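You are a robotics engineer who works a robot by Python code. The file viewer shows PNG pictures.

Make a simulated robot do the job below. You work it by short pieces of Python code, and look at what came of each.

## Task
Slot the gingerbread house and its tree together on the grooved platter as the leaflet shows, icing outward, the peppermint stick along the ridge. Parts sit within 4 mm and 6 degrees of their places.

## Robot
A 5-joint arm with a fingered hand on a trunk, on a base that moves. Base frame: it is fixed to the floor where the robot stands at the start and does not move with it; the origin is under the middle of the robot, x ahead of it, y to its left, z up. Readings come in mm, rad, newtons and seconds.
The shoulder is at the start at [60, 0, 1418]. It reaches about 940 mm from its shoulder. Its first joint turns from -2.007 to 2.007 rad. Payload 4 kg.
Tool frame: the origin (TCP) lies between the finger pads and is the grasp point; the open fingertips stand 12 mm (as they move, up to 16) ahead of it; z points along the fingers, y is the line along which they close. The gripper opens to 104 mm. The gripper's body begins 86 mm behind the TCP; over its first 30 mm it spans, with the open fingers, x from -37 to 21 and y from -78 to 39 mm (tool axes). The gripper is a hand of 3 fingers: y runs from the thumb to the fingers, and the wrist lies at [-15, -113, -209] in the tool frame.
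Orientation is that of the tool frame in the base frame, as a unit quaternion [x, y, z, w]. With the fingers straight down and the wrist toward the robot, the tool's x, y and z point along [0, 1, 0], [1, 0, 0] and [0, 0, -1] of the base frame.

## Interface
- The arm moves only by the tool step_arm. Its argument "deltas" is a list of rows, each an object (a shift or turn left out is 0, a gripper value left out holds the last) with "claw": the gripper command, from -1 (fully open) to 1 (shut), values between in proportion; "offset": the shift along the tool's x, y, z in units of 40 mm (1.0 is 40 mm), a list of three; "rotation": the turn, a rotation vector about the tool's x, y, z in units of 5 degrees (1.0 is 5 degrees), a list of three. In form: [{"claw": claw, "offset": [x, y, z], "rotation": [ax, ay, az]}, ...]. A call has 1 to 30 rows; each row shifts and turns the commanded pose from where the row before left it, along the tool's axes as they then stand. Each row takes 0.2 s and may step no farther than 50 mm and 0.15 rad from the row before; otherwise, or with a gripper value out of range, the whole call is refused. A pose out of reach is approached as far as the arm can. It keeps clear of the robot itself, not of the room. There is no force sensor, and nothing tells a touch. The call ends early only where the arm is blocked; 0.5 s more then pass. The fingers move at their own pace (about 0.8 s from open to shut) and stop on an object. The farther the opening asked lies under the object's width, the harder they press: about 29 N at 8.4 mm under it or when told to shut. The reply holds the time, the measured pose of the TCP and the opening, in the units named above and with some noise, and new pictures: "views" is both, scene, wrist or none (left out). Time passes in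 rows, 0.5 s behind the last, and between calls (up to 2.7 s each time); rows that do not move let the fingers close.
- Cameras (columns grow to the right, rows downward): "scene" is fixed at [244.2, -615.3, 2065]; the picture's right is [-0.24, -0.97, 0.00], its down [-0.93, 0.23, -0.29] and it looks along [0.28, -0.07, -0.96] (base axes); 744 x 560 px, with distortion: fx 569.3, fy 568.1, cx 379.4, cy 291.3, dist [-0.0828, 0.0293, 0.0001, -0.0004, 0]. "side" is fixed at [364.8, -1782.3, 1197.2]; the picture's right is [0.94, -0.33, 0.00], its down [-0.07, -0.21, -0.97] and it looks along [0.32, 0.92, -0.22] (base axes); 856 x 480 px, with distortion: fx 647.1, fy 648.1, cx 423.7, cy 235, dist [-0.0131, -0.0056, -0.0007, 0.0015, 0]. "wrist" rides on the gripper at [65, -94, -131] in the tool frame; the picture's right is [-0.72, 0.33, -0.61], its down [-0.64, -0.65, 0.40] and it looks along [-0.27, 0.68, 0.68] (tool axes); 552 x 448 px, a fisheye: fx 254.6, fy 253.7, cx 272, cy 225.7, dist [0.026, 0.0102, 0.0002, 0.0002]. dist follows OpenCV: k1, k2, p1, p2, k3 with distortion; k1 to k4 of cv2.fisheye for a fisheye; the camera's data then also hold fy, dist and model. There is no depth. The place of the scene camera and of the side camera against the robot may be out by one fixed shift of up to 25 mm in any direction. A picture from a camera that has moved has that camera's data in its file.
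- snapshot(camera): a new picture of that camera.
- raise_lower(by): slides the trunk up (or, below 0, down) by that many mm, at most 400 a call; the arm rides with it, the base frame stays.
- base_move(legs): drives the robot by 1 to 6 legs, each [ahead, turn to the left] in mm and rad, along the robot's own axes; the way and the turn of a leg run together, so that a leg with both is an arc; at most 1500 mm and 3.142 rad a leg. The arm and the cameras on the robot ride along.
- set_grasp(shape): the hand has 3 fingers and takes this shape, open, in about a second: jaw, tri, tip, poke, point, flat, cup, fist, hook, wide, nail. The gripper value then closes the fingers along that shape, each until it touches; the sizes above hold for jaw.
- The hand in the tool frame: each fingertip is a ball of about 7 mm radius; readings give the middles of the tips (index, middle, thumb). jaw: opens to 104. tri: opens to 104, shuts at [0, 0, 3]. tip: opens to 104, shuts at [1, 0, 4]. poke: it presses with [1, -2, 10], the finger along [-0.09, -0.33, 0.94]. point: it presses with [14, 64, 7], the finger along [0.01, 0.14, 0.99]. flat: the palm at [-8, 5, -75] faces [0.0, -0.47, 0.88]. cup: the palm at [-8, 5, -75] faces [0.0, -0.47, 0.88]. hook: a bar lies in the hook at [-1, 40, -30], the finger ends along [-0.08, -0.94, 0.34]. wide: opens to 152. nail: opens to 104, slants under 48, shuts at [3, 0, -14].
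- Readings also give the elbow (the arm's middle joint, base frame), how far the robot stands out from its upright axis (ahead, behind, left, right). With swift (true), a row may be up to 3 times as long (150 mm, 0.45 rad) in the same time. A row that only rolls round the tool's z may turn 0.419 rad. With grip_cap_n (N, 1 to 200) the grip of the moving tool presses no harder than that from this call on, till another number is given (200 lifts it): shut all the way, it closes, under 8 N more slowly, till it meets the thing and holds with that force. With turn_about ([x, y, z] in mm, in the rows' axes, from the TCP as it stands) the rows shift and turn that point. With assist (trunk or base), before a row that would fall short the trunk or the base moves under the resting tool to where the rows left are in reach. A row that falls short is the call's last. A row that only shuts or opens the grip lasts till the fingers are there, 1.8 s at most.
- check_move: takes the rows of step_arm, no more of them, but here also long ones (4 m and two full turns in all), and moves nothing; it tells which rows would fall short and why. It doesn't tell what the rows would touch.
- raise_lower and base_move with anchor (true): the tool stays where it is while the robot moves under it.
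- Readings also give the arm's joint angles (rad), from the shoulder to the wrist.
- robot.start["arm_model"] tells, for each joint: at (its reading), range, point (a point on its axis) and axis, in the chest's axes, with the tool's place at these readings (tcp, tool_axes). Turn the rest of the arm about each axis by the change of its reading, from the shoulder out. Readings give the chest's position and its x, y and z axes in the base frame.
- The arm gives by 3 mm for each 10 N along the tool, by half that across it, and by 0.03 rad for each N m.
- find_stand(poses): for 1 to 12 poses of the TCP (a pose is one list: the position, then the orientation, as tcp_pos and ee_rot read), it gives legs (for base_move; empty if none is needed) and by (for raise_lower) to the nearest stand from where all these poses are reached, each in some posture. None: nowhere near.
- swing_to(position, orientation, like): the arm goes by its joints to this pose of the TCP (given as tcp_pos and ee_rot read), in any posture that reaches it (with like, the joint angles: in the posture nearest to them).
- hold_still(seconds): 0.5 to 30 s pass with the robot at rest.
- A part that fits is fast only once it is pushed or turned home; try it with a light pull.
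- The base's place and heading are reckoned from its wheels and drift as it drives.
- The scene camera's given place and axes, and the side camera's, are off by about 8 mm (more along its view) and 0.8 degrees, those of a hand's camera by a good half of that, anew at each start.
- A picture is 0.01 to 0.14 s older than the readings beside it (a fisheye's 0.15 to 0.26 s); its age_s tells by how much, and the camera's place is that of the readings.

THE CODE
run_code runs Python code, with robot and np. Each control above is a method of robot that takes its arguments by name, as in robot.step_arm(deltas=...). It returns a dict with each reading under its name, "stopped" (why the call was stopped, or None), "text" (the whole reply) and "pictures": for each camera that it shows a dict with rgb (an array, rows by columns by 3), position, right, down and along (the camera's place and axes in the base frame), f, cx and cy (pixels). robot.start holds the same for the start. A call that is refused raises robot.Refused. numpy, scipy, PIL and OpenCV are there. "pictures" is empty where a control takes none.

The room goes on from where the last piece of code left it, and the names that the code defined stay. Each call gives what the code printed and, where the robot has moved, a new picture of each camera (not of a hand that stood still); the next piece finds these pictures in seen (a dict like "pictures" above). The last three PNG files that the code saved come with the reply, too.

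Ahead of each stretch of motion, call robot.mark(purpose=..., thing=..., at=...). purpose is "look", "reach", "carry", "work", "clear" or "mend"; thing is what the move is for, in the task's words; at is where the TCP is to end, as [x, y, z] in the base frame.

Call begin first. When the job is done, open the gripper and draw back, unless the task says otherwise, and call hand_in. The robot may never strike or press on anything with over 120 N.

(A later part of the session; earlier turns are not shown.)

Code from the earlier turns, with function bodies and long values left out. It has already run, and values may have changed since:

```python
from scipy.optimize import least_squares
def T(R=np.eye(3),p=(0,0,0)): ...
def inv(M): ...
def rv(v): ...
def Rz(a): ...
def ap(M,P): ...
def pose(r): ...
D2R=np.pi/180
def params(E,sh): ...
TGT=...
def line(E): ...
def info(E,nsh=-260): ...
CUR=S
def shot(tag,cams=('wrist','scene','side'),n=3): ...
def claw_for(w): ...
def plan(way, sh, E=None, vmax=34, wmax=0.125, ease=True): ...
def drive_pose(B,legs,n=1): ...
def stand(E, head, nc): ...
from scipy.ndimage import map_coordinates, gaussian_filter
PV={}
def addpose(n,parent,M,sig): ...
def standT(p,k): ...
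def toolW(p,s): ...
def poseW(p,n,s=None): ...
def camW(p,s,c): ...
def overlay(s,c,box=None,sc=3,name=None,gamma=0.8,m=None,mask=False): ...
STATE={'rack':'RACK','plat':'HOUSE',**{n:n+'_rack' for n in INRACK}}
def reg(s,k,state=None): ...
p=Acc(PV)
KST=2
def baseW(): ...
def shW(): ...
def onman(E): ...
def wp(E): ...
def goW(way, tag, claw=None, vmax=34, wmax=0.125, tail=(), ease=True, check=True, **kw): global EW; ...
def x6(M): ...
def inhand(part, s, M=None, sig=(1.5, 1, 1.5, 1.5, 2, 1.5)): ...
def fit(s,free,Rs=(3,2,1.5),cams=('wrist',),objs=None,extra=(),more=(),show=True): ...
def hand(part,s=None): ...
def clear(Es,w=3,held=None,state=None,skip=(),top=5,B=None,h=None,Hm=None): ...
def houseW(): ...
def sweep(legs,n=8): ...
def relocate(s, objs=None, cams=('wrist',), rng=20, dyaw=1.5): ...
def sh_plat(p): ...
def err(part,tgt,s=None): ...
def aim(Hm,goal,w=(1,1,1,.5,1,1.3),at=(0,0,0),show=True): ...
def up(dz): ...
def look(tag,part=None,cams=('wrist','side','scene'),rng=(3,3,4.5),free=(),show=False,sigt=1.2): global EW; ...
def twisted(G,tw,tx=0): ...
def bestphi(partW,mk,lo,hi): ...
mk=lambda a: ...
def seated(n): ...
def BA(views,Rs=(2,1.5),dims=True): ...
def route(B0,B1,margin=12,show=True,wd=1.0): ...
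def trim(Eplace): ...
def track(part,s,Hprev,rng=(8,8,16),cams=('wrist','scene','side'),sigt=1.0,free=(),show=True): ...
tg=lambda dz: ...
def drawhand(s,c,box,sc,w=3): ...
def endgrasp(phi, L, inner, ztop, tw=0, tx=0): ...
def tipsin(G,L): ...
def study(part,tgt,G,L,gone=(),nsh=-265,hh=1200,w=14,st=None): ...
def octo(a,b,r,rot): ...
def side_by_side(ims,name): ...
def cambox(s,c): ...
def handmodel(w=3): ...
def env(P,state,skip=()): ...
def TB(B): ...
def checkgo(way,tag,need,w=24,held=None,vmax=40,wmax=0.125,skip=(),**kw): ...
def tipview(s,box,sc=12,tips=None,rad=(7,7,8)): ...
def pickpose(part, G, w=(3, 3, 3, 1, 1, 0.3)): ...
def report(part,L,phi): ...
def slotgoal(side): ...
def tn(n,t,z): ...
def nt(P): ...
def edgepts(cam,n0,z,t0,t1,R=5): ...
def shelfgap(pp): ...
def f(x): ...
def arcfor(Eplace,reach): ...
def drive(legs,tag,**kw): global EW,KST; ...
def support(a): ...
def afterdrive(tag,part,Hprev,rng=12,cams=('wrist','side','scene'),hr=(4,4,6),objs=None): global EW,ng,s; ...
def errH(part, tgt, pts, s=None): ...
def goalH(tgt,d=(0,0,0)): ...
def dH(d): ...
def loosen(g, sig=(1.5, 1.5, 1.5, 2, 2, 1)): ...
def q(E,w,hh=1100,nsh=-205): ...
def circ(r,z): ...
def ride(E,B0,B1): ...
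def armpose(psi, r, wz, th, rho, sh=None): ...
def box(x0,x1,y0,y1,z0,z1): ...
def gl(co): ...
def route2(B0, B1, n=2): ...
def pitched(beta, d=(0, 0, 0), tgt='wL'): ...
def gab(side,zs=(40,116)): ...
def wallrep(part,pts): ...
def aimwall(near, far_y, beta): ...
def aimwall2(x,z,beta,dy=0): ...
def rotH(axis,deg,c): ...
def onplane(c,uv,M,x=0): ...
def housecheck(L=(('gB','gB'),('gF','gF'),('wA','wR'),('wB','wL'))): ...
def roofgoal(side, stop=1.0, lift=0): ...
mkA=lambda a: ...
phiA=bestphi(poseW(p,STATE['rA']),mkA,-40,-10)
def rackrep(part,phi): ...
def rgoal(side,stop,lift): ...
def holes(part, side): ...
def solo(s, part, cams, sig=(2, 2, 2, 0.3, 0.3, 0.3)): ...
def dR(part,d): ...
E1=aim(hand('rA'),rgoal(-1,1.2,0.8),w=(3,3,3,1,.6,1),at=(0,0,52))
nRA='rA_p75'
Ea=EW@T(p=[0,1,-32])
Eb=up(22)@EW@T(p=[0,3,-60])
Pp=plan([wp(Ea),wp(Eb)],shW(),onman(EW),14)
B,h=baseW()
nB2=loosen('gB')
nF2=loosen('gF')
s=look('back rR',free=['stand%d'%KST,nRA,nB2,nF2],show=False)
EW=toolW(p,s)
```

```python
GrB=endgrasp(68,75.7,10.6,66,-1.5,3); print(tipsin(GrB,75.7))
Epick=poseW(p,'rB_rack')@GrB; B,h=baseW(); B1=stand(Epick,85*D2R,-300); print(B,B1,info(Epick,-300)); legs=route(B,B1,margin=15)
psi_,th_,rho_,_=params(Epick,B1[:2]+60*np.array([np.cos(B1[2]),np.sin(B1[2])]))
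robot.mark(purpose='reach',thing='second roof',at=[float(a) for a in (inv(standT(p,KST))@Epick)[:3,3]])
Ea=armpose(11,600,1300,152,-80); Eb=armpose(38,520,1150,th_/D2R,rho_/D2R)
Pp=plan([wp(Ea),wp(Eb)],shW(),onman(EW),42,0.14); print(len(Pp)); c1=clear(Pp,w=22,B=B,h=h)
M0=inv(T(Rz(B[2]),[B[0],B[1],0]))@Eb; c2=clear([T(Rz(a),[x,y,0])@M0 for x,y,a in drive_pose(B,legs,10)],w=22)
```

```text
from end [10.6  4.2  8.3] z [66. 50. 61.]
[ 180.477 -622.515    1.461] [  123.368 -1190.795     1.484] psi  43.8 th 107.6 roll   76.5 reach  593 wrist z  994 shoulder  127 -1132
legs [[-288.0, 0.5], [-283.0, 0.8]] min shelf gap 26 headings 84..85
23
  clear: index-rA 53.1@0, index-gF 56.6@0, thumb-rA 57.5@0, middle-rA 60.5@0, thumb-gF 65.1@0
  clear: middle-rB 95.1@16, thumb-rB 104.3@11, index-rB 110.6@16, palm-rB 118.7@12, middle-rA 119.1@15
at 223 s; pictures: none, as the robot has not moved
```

```python
r=goW([Ea,Eb],'arm for rB',claw=claw_for(24),vmax=42,wmax=0.14)
r=drive([legs.sum(0)],'drive rB')
s=afterdrive('stand rB',None,None,rng=16)
nn='rB_chk2'; addpose(nn,'W',poseW(p,'rB_rack'),(1,1.5,.3,.2,2,.7)); STATE['rB']=s['state']['rB']=nn; fit(s,[nn,'stand%d'%KST],Rs=(2,1.5),cams=('side','scene','wrist')); EW=toolW(p,s)
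print(baseW()); Eg=pickpose('rB',GrB)
Epre=Eg@T(p=[0,0,-30]); Em=T(p=[0,0,30])@Eg@T(p=[0,0,-50])
r=checkgo([Em,Epre],'pre rB',8,w=24,vmax=36,tail=[None,None])
s=look('pre rB',free=['stand%d'%KST,nn],show=True)
Eg=pickpose('rB',GrB); print((inv(EW)@Eg)[:3,3].round(2))
overlay(s,'wrist',(100,130,400,400),4,'/tmp/o1.png')
```

```text
rows 23 joint margins [0.6  0.82 0.87 0.93 1.2 ] max wrist dist 657 off 0.00 deg
arm for rB t 228.3 stop None tcp [724.5, -66.6, 1084.2] w 24.8 q [ 0.801  0.641  1.662 -0.426  1.337] base [167.5, -630.6, 1.486] chest [166.3, -630.5, 1108.0]
  reading - plan (tool axes) mm [-0.6  1.5  0.6] deg [-0.1   0.15  0.2 ] tips [[6.8, 18.8, 4.0], [-10.5, 19.5, 3.7], [-0.1, -19.1, 3.3]]
drive rB t 231.8 stop None tcp [662.5, -621.0, 1085.7] w 24.8 q [ 0.801  0.641  1.662 -0.424  1.335] base [128.3, -1203.4, 1.529] chest [125.0, -1205.5, 1109.2]
relocate [0.67 2.   0.   0.  ] 1164
stand rB/wr n720 0.15
   d_76 [-0.02  0.01  0.02  0.06 -0.11  0.14] +- [0.5  0.6  0.58 0.11 0.07 0.07]
   stand13 [ 2.26 10.62 -0.02 -0.01  0.02 -1.53] +- [1.48 1.47 0.44 0.03 0.04 0.12]
stand rB/wr n755 0.16 | stand rB/si n901 0.17 | stand rB/sc n1242 0.16
   d_76 [-0.05  0.01  0.03  0.06 -0.09  0.14] +- [0.5  0.6  0.58 0.11 0.07 0.07]
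   stand13 [ 2.55 10.3  -0.04 -0.01  0.02 -1.51] +- [1.48 1.46 0.44 0.03 0.04 0.12]
stand rB/si n901 0.17 | stand rB/sc n1241 0.16 | stand rB/wr n719 0.14
   d_76 [-0.16  0.01  0.07  0.04 -0.07  0.09] +- [0.51 0.6  0.59 0.11 0.07 0.07]
   rB_chk2 [-0.05 -0.38 -0.15 -0.07 -0.23  0.15] +- [0.37 0.38 0.27 0.17 0.24 0.12]
   stand13 [ 2.09 10.42 -0.12 -0.01  0.02 -1.53] +- [1.5  1.48 0.44 0.03 0.04 0.12]
(array([  127.487, -1194.815,     1.5  ]), np.float64(1109.0771990013714))
  best reachable error [ 0.   -0.   -0.    0.01  0.01  0.26]
  clear: index-rB 15.8@5, thumb-rB 17.6@5, middle-rB 21.0@5, middle-disc 36.2@5, palm-disc 39.1@5
rows 6 joint margins [1.16 0.99 0.92 1.45 1.67] max wrist dist 579 off 0.00 deg
pre rB t 233.7 stop None tcp [669.6, -561.2, 940.5] w 24.8 q [ 0.75   1.031  1.403 -0.555  1.321] base [128.3, -1203.3, 1.529] chest [125.0, -1205.1, 1109.2]
  reading - plan (tool axes) mm [-0.2 -0.   0.6] deg [ 0.1  -0.21  0.16] tips [[6.8, 18.8, 4.0], [-10.5, 19.5, 3.7], [-0.1, -19.1, 3.3]]
pre rB/wr n1417 0.19 | pre rB/si n600 0.23 | pre rB/sc n1255 0.17
   d_77 [ 0.12  0.01 -0.05  0.03 -0.05  0.07] +- [0.49 0.6  0.58 0.11 0.04 0.06]
   stand13 [ 3.29 10.45  0.09  0.    0.   -1.56] +- [1.51 1.39 0.43 0.03 0.04 0.11]
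   rB_chk2 [ 0.32 -0.18  0.36 -0.08 -0.04  0.02] +- [0.35 0.37 0.2  0.11 0.22 0.1 ]
  tool against plan [-0.26 -0.11  0.38  0.16 -0.23  0.19] d [ 0.12  0.01 -0.05  0.03 -0.05  0.07]
  best reachable error [ 0.   -0.   -0.    0.01  0.01  0.38]
[ 0.75 -1.42 30.17]
at 234 s; pictures: scene, wrist, side, o1.png
```

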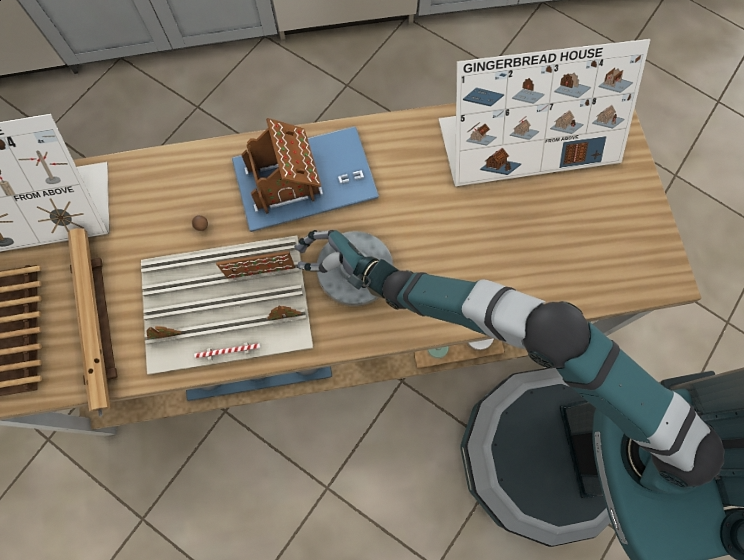

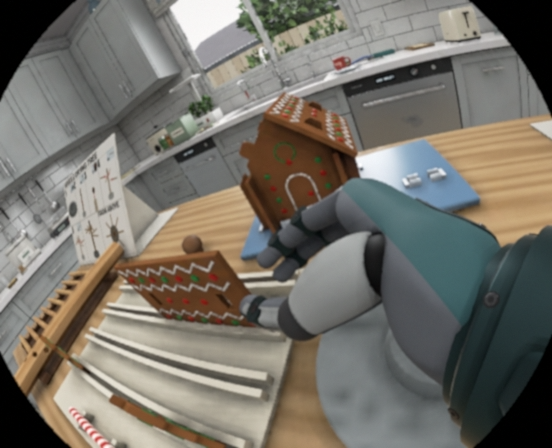

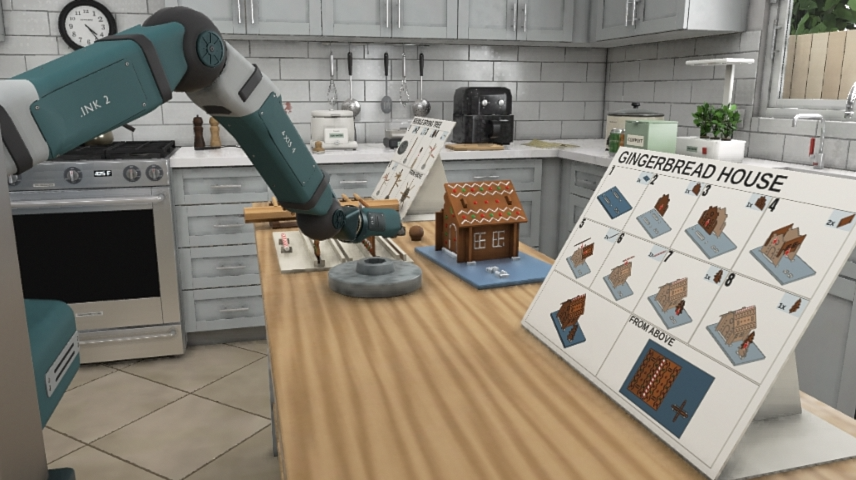

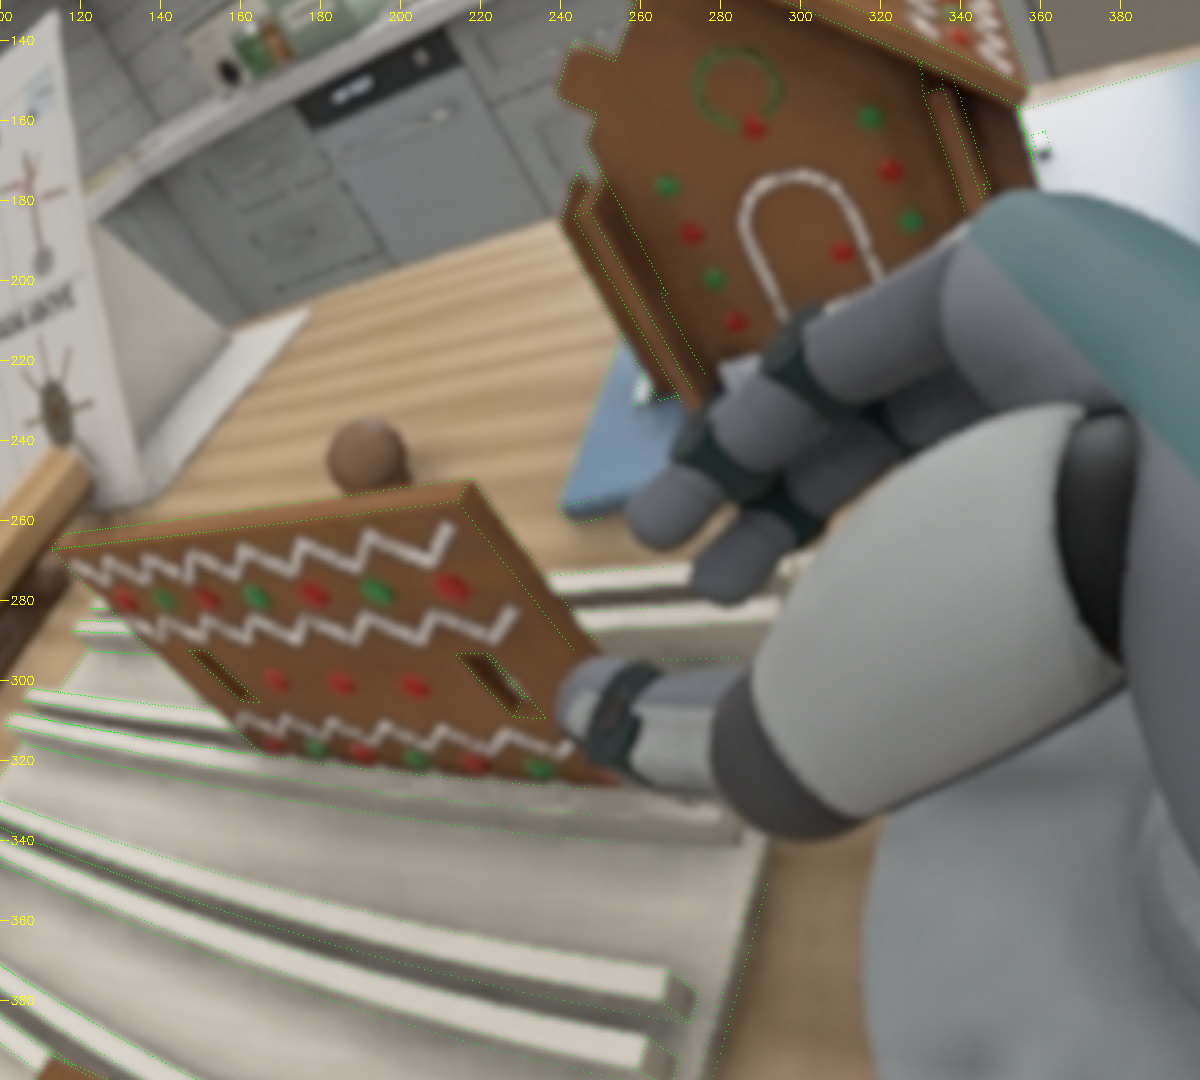

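```python
r=goW([Eg@T(p=[0,0,0.6])],'down rB',claw=(claw_for(22),claw_for(14)),vmax=10,tail=[None,None],check=False)
s=look('down rB',free=['stand%d'%KST],show=False); Gr=rackrep('rB',68); e_=Gr[:3,3]-GrB[:3,3]; print(e_.round(2),CUR['chest axes'][2])
if abs(e_[0])<1.8 and -0.7<e_[1]<1.3 and abs(e_[2])<2.5:
    r=goW([],'shut rB',tail=[claw_for(8),1.0,None])
    s=look('grip rB',free=['stand%d'%KST],show=False); rackrep('rB',68); print(CUR['fingertips'],CUR['grip_width'])
    inhand('rB',s)
    robot.mark(purpose='carry',thing='second roof',at=ap(inv(standT(p,KST))@goalH('rL')@GrB,[0,0,0]).tolist())
    r=goW([up(34)@EW],'lift rB',vmax=8,tail=[None,None],check=False)
    s=look('lift rB','rB',rng=(6,9,9),cams=('wrist','scene','side'),show=True); report('rB',75.7,68)
overlay(s,'wrist',(100,160,340,380),5,'/tmp/o1.png')
```

```text
rows 5 joint margins [1.21 1.35 1.18 1.46 1.67] max wrist dist 603 off 0.00 deg
down rB t 235.6 stop None tcp [670.8, -533.0, 930.5] w 13.2 q [ 0.728  1.108  1.278 -0.511  1.335] base [128.3, -1203.3, 1.529] chest [124.9, -1205.2, 1109.2]
  reading - plan (tool axes) mm [ 0.9 -0.4 -0.7] deg [-0.09  0.24 -0.09] tips [[5.9, 10.7, 3.3], [-10.8, 12.3, 2.8], [0.7, -6.8, 1.6]]
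  tool against plan [ 0.99  0.36 -0.95  0.03  0.14  0.15] d [ 0.24  0.01 -0.09  0.1  -0.11  0.23]
  tips y [-65.3 -72.8 -68. ] z [67.  51.7 62. ] across 0.23 | in hand [ 2.5 -0.1 -1.5]
[ 0.23 -0.26  1.02] [0.0, 0.0, 1.0]
shut rB t 236.6 stop None tcp [670.8, -533.2, 930.6] w 7.3 q [ 0.728  1.108  1.279 -0.517  1.335] base [128.3, -1203.2, 1.529] chest [124.9, -1205.3, 1109.2]
  reading - plan (tool axes) mm [-0.  -0.7 -0. ] deg [-0.19  0.17 -0.27] tips [[4.8, 9.7, 2.6], [-12.7, 8.9, 2.7], [1.3, -6.3, 0.8]]
  tool against plan [ 0.03 -0.38 -0.03 -0.1   0.09 -0.14] d [ 0.4   0.02 -0.16  0.07 -0.13  0.16]
  tips y [-65.2 -72.8 -67.9] z [67.4 52.1 62.4] across 0.6 | in hand [ 2.6 -0.2 -1.3]
[[4.8, 9.7, 2.6], [-12.7, 8.9, 2.7], [1.3, -6.3, 0.8]] 7.3
rows 6 joint margins [1.23 1.35 1.24 1.5  1.67] max wrist dist 602 off 0.00 deg
lift rB t 238.3 stop None tcp [670.0, -532.2, 963.2] w 6.9 q [ 0.726  1.033  1.314 -0.475  1.335] base [128.3, -1203.3, 1.529] chest [125.0, -1205.1, 1109.2]
  reading - plan (tool axes) mm [-1.  -1.2  1.4] deg [ 0.08 -0.1  -0.12] tips [[4.8, 9.7, 2.6], [-12.7, 8.9, 2.7], [1.3, -6.3, 0.8]]
lift rB/wr n1339 0.20 | lift rB/sc n1141 0.18 | lift rB/si n714 0.19
   d_80 [-0.33 -1.24 -0.66 -0.01  0.    0.15] +- [0.09 0.06 0.07 0.02 0.03 0.03]
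   rB_h80_g [ 0.31  2.22 -1.02 -0.65 -5.52  4.55] +- [0.15 0.31 0.45 0.11 0.1  0.23]
  tool against plan [-1.65 -1.6   0.47  0.07 -0.02  0.02] d [-0.33 -1.24 -0.66 -0.01  0.    0.15]
  tips from end [10.5  5.7  8. ] z [66.8 49.9 62.9] across [ 7.9  8.2 -7.9] | in hand [ 2.04 -5.62  3.35]
at 238 s; pictures: scene, wrist, side, o1.png
```

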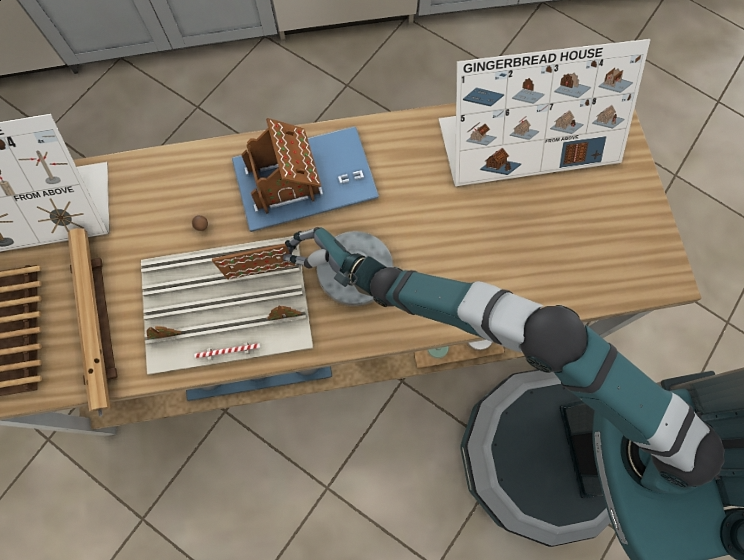

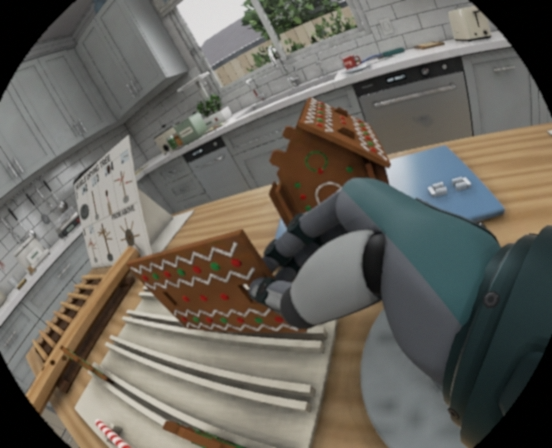

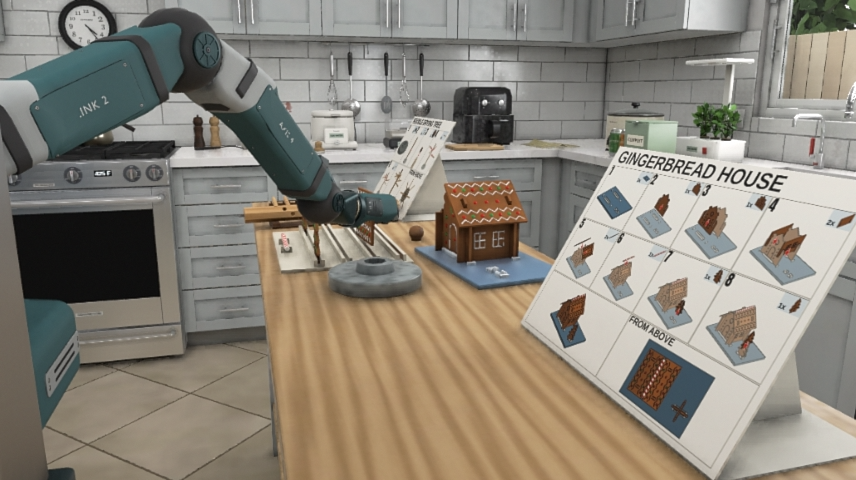

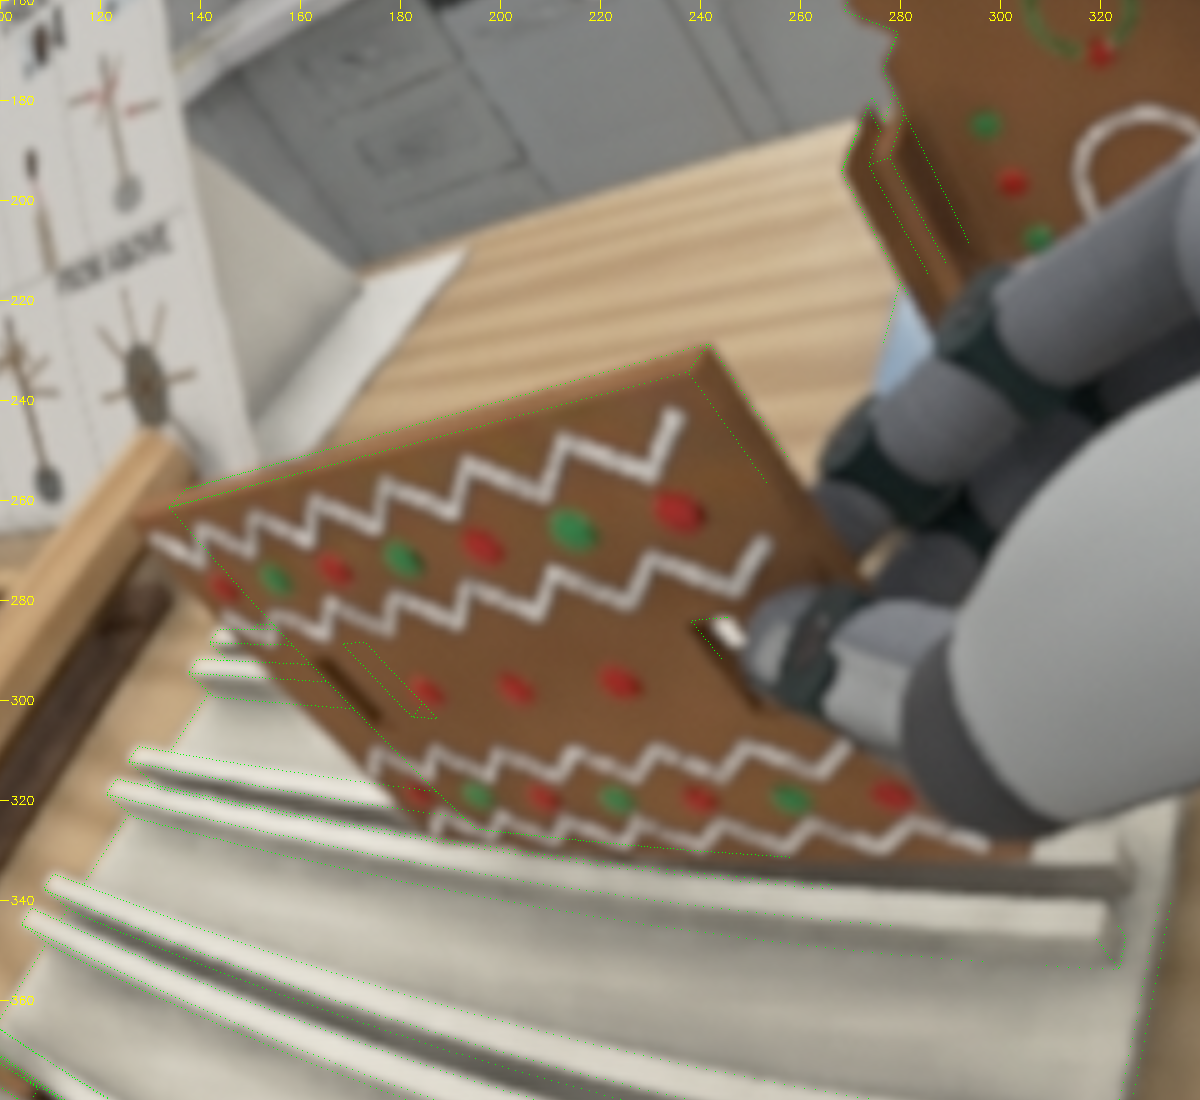

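```python
def ptinit(s,part,pts,uv,cam='wrist'):
    c=camW(p,s,cam); Et=toolW(p,s); H0=hand(part,s); G=inv(H0)
    def f_(x): return np.r_[(c.proj(ap(Et@T(rv(x[3:]*D2R),x[:3])@H0,pts))-uv).ravel(),x[:3]/3]
    o_=least_squares(f_,np.zeros(6)); print('ptinit',o_.x.round(2),'rms',np.sqrt(np.mean(o_.fun[:-3]**2)).round(2)); return T(rv(o_.x[3:]*D2R),o_.x[:3])@H0
pts=[[-3.8,y_,85.5] for y_ in (-60,-40,-20,0,20,40,60)]+[[-3.8,y_,54] for y_ in (-24,0,24)]+[[-3.8,y_,23] for y_ in (-60,-40,-20,0,20,40)]+[[-2.84,75.7,105.1],[-2.84,-75.7,0]]
uv=np.array([(236,262),(214,266),(196,269.5),(180.5,271.5),(167,274),(155,275.5),(145,277.5),(224,296.5),(203,297.5),(185,298.5),(278.5,319),(258,320),(240,320),(223,320),(209,319.5),(195.5,319),(127,264.5),(306,331)])
PV['d_%d'%s['id']][:]=0
Hn_=ptinit(s,'rB',np.array(pts),uv)
ng=track('rB',s,Hn_,rng=(1.5,1.5,1.5),cams=('wrist','scene','side'),free=['stand%d'%KST]); EW=toolW(p,s); report('rB',75.7,68)
print('vs rack',x6(inv(poseW(p,'rB_chk2'))@poseW(p,STATE['rB'],s)).round(1)); clear([EW],w=6,held='rB')
side_by_side([overlay(s,'wrist',(100,200,340,360),5,None),overlay(s,'scene',(200,220,330,310),6,None)],'/tmp/o1.png')
```

```text
ptinit [ 0.17  0.36  0.8   3.46  1.71 -0.79] rms 0.6
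lift rB/wr n1333 0.18 | lift rB/sc n1160 0.17 | lift rB/si n713 0.19
   d_80 [ 0.14  0.01 -0.05  0.04  0.    0.1 ] +- [0.49 0.6  0.58 0.11 0.04 0.06]
   rB_h80_g [ 0.29 -0.34  0.03 -0.28  0.48 -0.74] +- [0.13 0.26 0.36 0.09 0.1  0.18]
   stand13 [ 2.58  9.68  0.11  0.01  0.01 -1.56] +- [1.56 1.4  0.43 0.03 0.04 0.11]
  tips from end [9.1 3.7 7.5] z [66.4 49.7 62.7] across [ 8.1  7.9 -7.9] | in hand [ 5.2  -3.58  1.61]
vs rack [-5.3 -3.8 29.4 -3.3  3.8  1.4]
  clear: rB-rack 11.0@0, rB-table 29.7@0, rB-disc 42.0@0, palm-disc 61.3@0, middle-rack 63.2@0
at 238 s; pictures: o1.png
```

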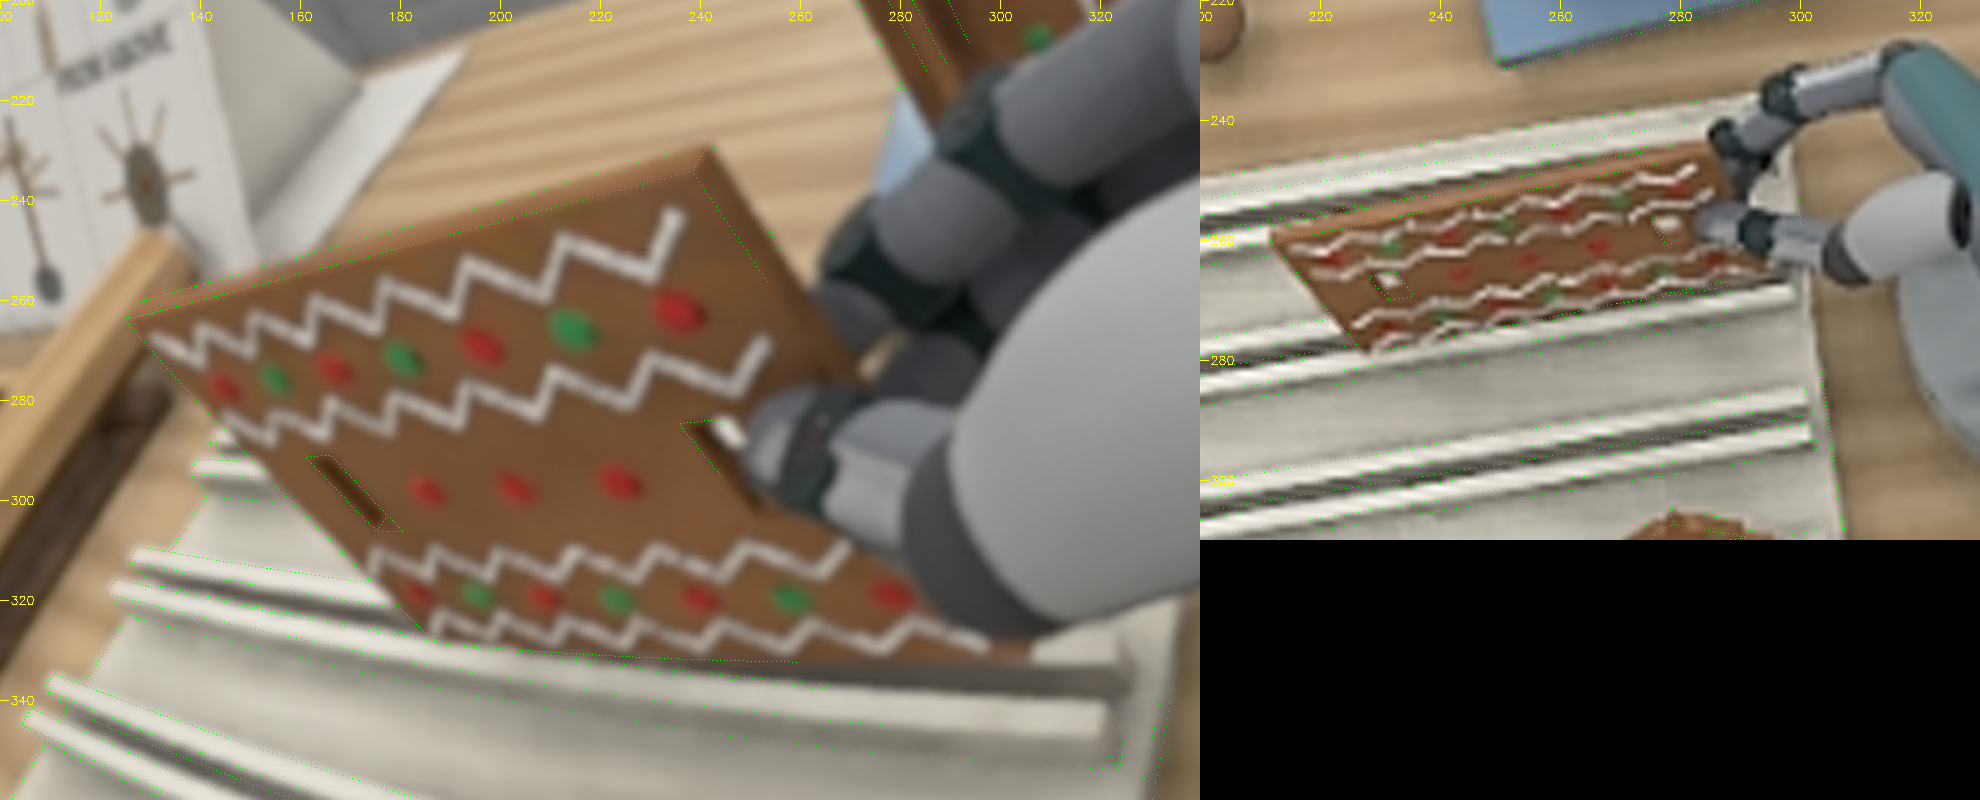

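```python
CAND=np.array([[-3.8,y_,85.5,i%2] for i,y_ in enumerate(range(-60,61,20))]+[[-3.8,y_,54,0] for y_ in (-24,0,24)]+[[-3.8,y_,23,i%2] for i,y_ in enumerate(range(-60,61,20))])
from scipy import ndimage as ndi
def candyinit(s,part,H0):
    c=camW(p,s,'wrist'); im=gaussian_filter(c.img.astype(float),(0.8,0.8,0)); R_,G_,B_=im[...,0],im[...,1],im[...,2]; bl=[]
    for m_ in (R_>2.6*G_+4,G_>1.08*R_+2):
        lab,n_=ndi.label(m_&(im.sum(2)>40)); sz=ndi.sum(m_,lab,range(1,n_+1)); cs=np.array(ndi.center_of_mass(m_,lab,range(1,n_+1))).reshape(-1,2)[:,::-1]; bl.append(cs[(sz>=4)&(sz<150)])
    Et=toolW(p,s); x=np.zeros(6)
    pr=lambda x:c.proj(ap(Et@T(rv(x[3:]*D2R),x[:3])@H0,CAND[:,:3]))
    for tol in (14,7,3):
        u=pr(x); I=[];U=[]
        for i,(a,k_) in enumerate(zip(u,CAND[:,3].astype(int))):
            if len(bl[k_]):
                d=np.linalg.norm(bl[k_]-a,axis=1); j=d.argmin()
                if d[j]<tol: I.append(i); U.append(bl[k_][j])
        o_=least_squares(lambda x:np.r_[(pr(x)[I]-np.array(U)).ravel(),x[:3]/1.5],x,loss='soft_l1'); x=o_.x
    print('  candies',len(I),x.round(2),'rms',np.sqrt(np.mean(o_.fun[:-3]**2)).round(2)); return T(rv(x[3:]*D2R),x[:3])@H0
def lookroof(tag,part,free=(),show=True,rng=None):
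    global EW,s,ng
    Hprev=hand(part); s=reg(shot(tag),KST); addpose('tmp%d'%s['id'],'TOOL',Hprev,1e-4); s['state'][part]='tmp%d'%s['id']
    H_=candyinit(s,part,Hprev); ng=track(part,s,H_,rng=(0,0,0),cams=('wrist',),show=False)
    if rng: relocate(s,rng=rng)
    else: fit(s,['stand%d'%KST],Rs=(3,2),objs=[o for o in s['state'] if o!=part],show=False)
    fit(s,[ng,'stand%d'%KST]+list(free),Rs=(2,1.5),cams=('wrist','side','scene'),show=show); EW=toolW(p,s); return s
Hm=hand('rB'); Eplace=goalH('rL')@inv(Hm); print(info(Eplace,-290))
B1=stand(Eplace,80*D2R,-300); psi_,th_,rho_,_=params(Eplace,B1[:2]+60*np.array([np.cos(B1[2]),np.sin(B1[2])]))
Ea=up(70)@EW; Eb=armpose(8,390,line(Eplace)[0][2]+85,th_/D2R,rho_/D2R)
r=checkgo([Ea,Eb],'raise rB',12,w=6,held='rB',vmax=30,wmax=0.09,tail=[None,None])
s=lookroof('raise rB','rB'); report('rB',75.7,68)
Hm=hand('rB'); Eplace=goalH('rL')@inv(Hm); print(info(Eplace,-290))
overlay(s,'wrist',(100,200,340,380),5,'/tmp/o1.png')
```

```text
psi -21.0 th 128.8 roll  117.4 reach  483 wrist z 1117 shoulder  191  -305
  clear: rB-rack 25.2@0, rB-table 44.0@0, rB-disc 47.1@0, rB-leaflet 71.7@20, palm-disc 75.6@0
rows 21 joint margins [0.59 0.55 0.43 1.56 0.95] max wrist dist 595 off 0.00 deg
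raise rB t 243.0 stop None tcp [707.3, -1020.8, 1078.3] w 6.2 q [ 1.358  0.234  2.136 -0.127  2.047] base [128.3, -1203.2, 1.529] chest [124.9, -1205.2, 1109.2]
  reading - plan (tool axes) mm [-0.3 -1.9  1.1] deg [ 0.25  0.15 -0.31] tips [[4.8, 9.7, 2.6], [-11.4, 9.5, 3.0], [-0.4, -4.9, 1.2]]
  candies 16 [-0.35  0.07 -0.75 -0.41  0.63 -0.49] rms 0.26
raise rB/wr n398 0.23 | raise rB/si n896 0.16 | raise rB/sc n1360 0.15
   d_81 [ 0.26 -0.23 -0.09  0.05 -0.01  0.11] +- [0.54 0.55 0.59 0.09 0.09 0.07]
   rB_h81_g [ 0.01  0.88  1.47  0.07  0.56 -0.79] +- [0.12 0.26 0.38 0.08 0.08 0.13]
   stand13 [ 4.03  8.74  0.25  0.02 -0.01 -1.42] +- [1.01 1.57 0.43 0.04 0.03 0.12]
  tips from end [8.7 3.6 6.7] z [66.6 51.2 61.7] across [ 7.2  7.1 -7.4] | in hand [ 4.85 -2.44  0.29]
psi -19.6 th 130.2 roll  118.6 reach  481 wrist z 1123 shoulder  190  -322
at 243 s; pictures: scene, wrist, side, o1.png
```

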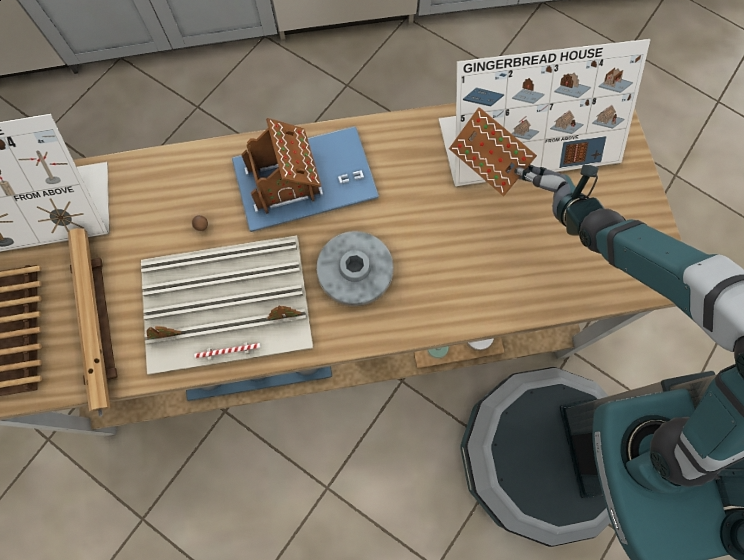

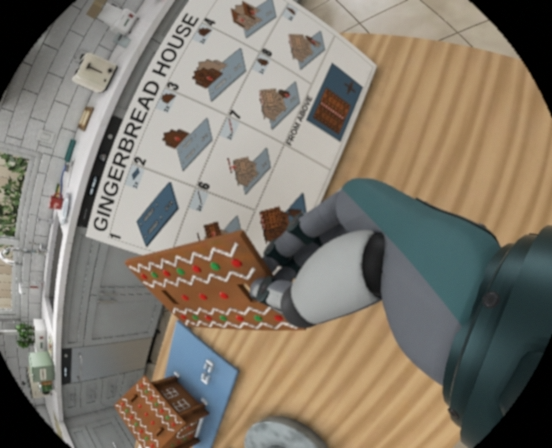

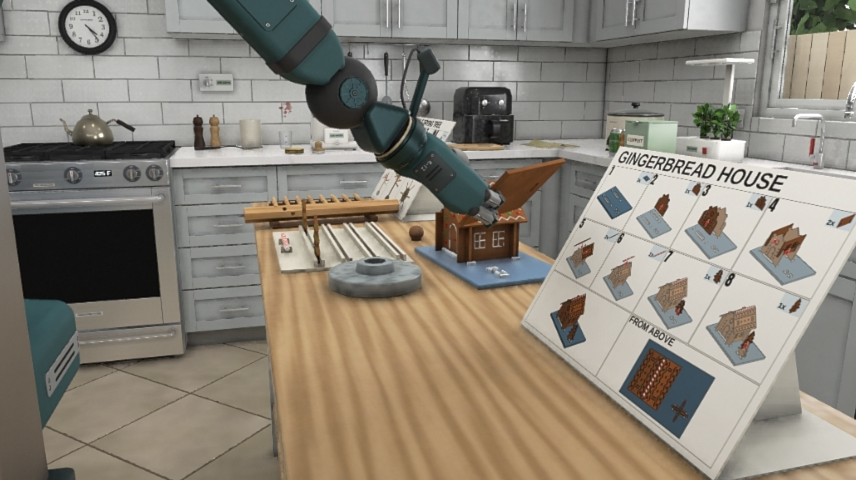

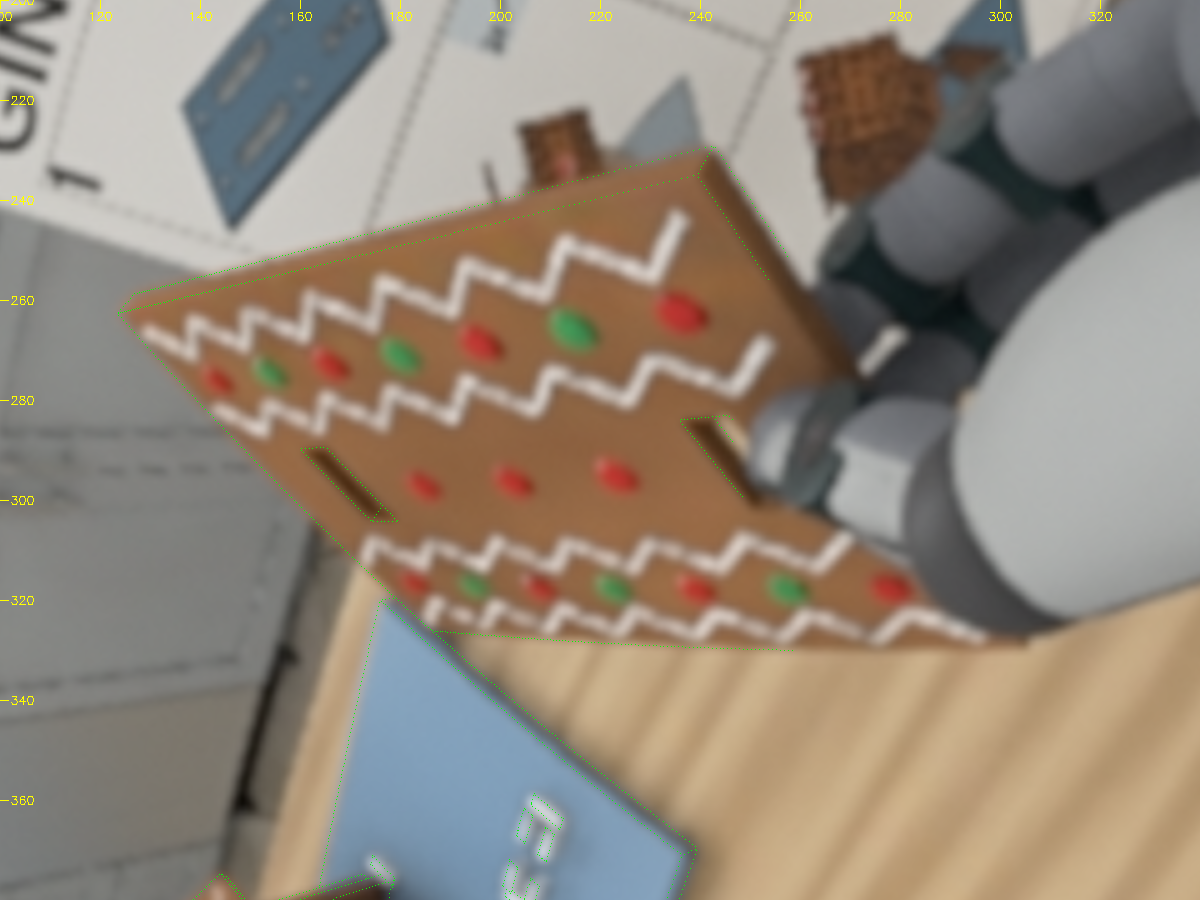

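```python
B,h=baseW(); B1=stand(Eplace,80*D2R,-310); print(B,B1); legs=route2(B,B1)
c2=clear(sweep(legs,20),w=6,held='rB'); assert c2>25
r=drive(legs,'drive rL')
s=lookroof('stand rL','rB',rng=18); report('rB',75.7,68); print(baseW())
E1=aim(hand('rB'),rgoal(1,0.3,32),w=(3,3,3,1,1,1),at=(0,0,52))
overlay(s,'wrist',None,2,'/tmp/o1.png')
```

```text
[  128.774 -1196.773     1.502] [ 166.032 -376.092    1.396]
legs [[702.0, 3.6], [120.0, -9.6]] n from -314 to -294
  clear: rB-rA 17.4@8, rB-gF 33.6@9, rB-leaflet 73.0@0, rB-wA 78.8@7, rB-wB 79.4@10
Traceback (most recent call last):
  File "code141", line 2, in <module>
    c2=clear(sweep(legs,20),w=6,held='rB'); assert c2>25
                                                   ^^^^^
AssertionError
at 243 s; pictures: none, as the robot has not moved
```

```python
r=drive(legs,'drive rL')
s=lookroof('stand rL','rB',rng=18); report('rB',75.7,68); print(baseW())
E1=aim(hand('rB'),rgoal(1,0.3,32),w=(3,3,3,1,1,1),at=(0,0,52))
overlay(s,'wrist',None,2,'/tmp/o1.png')
```

```text
drive rL t 247.9 stop None tcp [753.6, -278.2, 1077.5] w 6.8 q [ 1.36   0.236  2.135 -0.127  2.046] base [155.0, -390.7, 1.404] chest [152.5, -389.1, 1108.9]
  candies 16 [-0.08 -0.73 -0.94 -0.7  -1.7  -1.57] rms 0.33
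relocate [ 0.63  0.   -6.    0.  ] 1419
stand rL/wr n1259 0.21
   d_82 [-0.08  0.08  0.03  0.01  0.04  0.01] +- [0.53 0.54 0.59 0.09 0.09 0.06]
   stand14 [23.13  5.09 -0.08  0.    0.   -1.78] +- [0.9  1.56 0.42 0.04 0.03 0.12]
stand rL/wr n1259 0.23 | stand rL/si n959 0.17 | stand rL/sc n1040 0.18
   d_82 [-0.23  0.22  0.09 -0.01  0.07 -0.12] +- [0.53 0.54 0.59 0.09 0.09 0.05]
   rB_h82_g [ 0.16 -0.13  0.46 -0.09  0.45 -0.64] +- [0.12 0.24 0.33 0.09 0.09 0.17]
   stand14 [22.73  5.42 -0.23 -0.01  0.   -1.76] +- [0.9  1.56 0.41 0.04 0.03 0.12]
  tips from end [8.9 4.  7.1] z [66.1 50.8 61.7] across [ 8.2  8.9 -6.6] | in hand [ 3.99 -3.78 -1.85]
(array([ 175.286, -383.466,    1.373]), np.float64(1108.6666151135048))
  best reachable error [ 0.   -0.    0.   -0.33  0.42  0.55]
at 248 s; pictures: scene, wrist, side, o1.png
```

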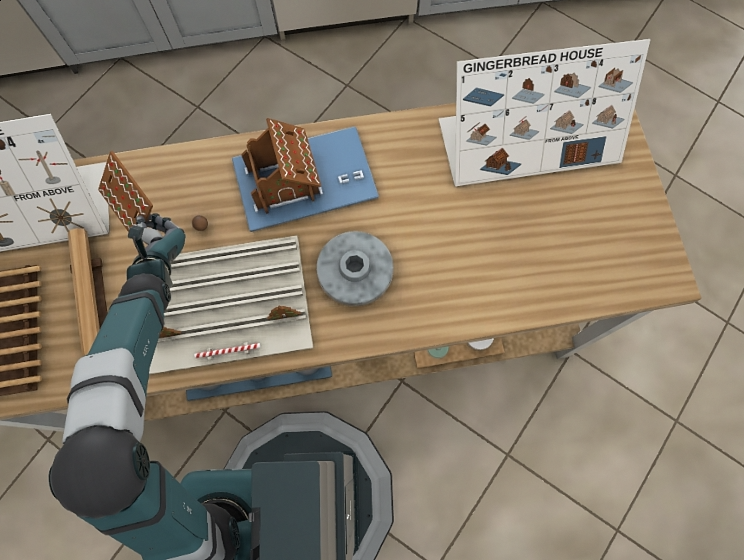

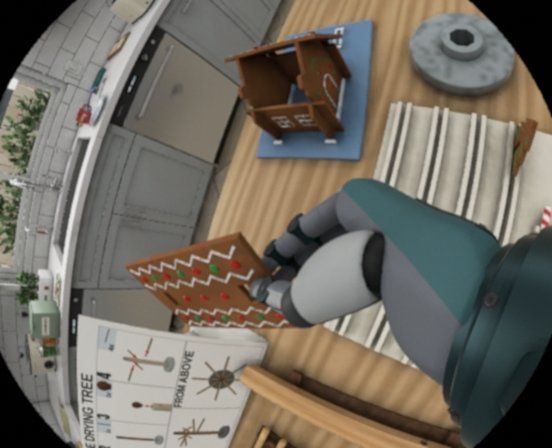

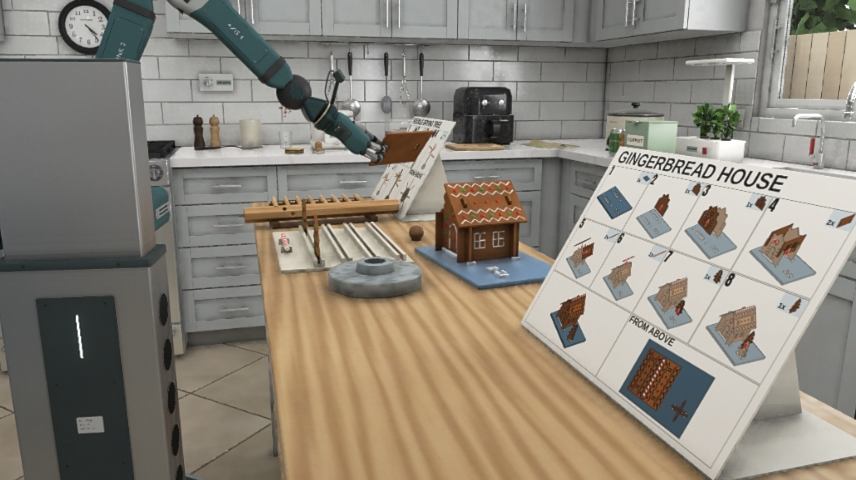

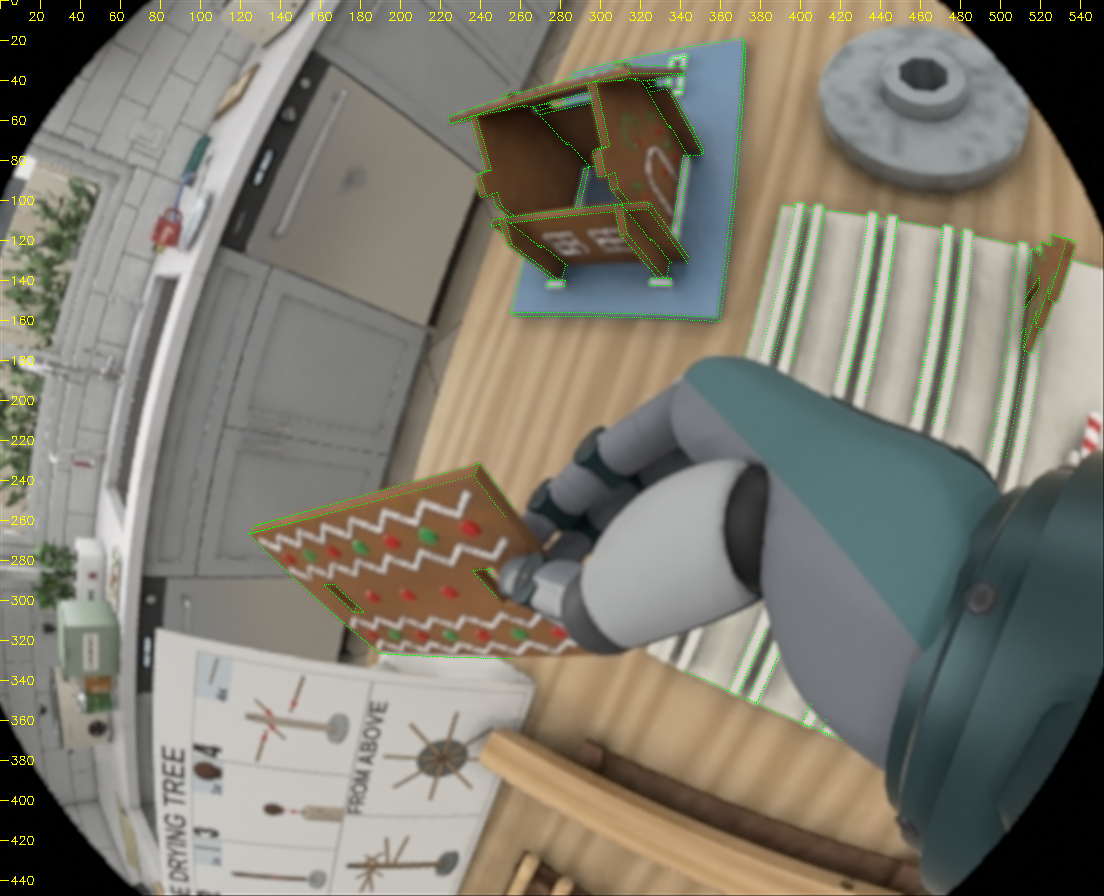

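```python
Em=aim(hand('rB'),rgoal(1,0.3,75),w=(3,3,3,1,1,1),at=(0,0,52),show=False)
r=checkgo([Em,E1],'over rL',4,w=6,held='rB',vmax=32,tail=[None,None])
nB2=loosen('gB',(1,1,.3,.3,1,.5)); nF2=loosen('gF',(1,1,.3,.3,1,.5)); STATE.update(gB=nB2,gF=nF2)
s=lookroof('over rL','rB',free=[nB2,nF2,nRA]); report('rB',75.7,68); holes('rB',1); holes('rA',-1); clear([EW],w=6,held='rB')
side_by_side([overlay(s,'wrist',(100,180,340,380),4.5,None),overlay(s,'scene',(200,90,340,230),6,None)],'/tmp/o1.png')
```

```text
clear: index-gF 12.2@8, middle-gF 16.0@8, rB-gF 17.9@8, rB-gB 18.8@8, index-rA 25.8@8
rows 9 joint margins [0.28 0.57 0.45 1.88 0.84] max wrist dist 476 off 0.00 deg
over rL t 250.3 stop None tcp [818.0, -491.7, 1018.4] w 6.6 q [ 1.679  0.536  1.862 -0.126  2.133] base [155.0, -390.8, 1.404] chest [152.6, -387.7, 1108.1]
  reading - plan (tool axes) mm [ 1.7 -1.4 -1. ] deg [-0.07 -0.05 -0.15] tips [[4.8, 9.7, 2.6], [-10.7, 10.2, 3.4], [-0.4, -4.9, 1.2]]
  candies 15 [-0.09 -0.17 -0.54  0.04  1.15  0.51] rms 0.34
over rL/wr n885 0.15 | over rL/si n940 0.17 | over rL/sc n612 0.16
   d_83 [-0.1   0.11  0.04  0.04  0.09 -0.06] +- [0.54 0.53 0.59 0.09 0.09 0.06]
   rB_h83_g [ 0.26  0.48  0.84 -0.05  0.45 -0.87] +- [0.11 0.19 0.25 0.07 0.09 0.13]
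   stand14 [24.3   8.51 -0.11 -0.   -0.   -1.79] +- [0.88 1.62 0.42 0.04 0.03 0.12]
   gB_q83 [ 0.07  0.06 -0.09 -0.04  0.3   0.18] +- [0.65 0.55 0.27 0.25 0.36 0.38]
   gF_q83 [ 0.06 -0.08  0.01 -0.2  -0.18 -0.07] +- [0.42 0.39 0.25 0.2  0.22 0.21]
   rA_p75 [-0.2  -1.   -0.1   0.02 -0.12 -0.26] +- [0.29 0.32 0.22 0.16 0.16 0.08]
  tips from end [8.7 4.2 6.8] z [65.9 51.  61.6] across [ 7.9  7.9 -6.9] | in hand [ 3.95 -2.19 -2.26]
   [('gF', np.float64(-1.69), np.float64(-1.12), 'tab top gap', np.float64(19.88), 'slope gap', np.float64(33.68)), ('gB', np.float64(-2.49), np.float64(-2.9), 'tab top gap', np.float64(21.27), 'slope gap', np.float64(35.06))] | rot [ 1.09 -0.23  0.83]
   [('gF', np.float64(-0.12), np.float64(1.49), 'tab top gap', np.float64(-13.9), 'slope gap', np.float64(-0.1)), ('gB', np.float64(0.25), np.float64(1.3), 'tab top gap', np.float64(-13.36), 'slope gap', np.float64(0.44))] | rot [-0.01 -0.12 -0.24]
  clear: index-gF 13.5@0, middle-gF 16.8@0, rB-gF 20.0@0, rB-gB 21.4@0, index-rA 25.8@0
at 250 s; pictures: scene, wrist, side, o1.png
```

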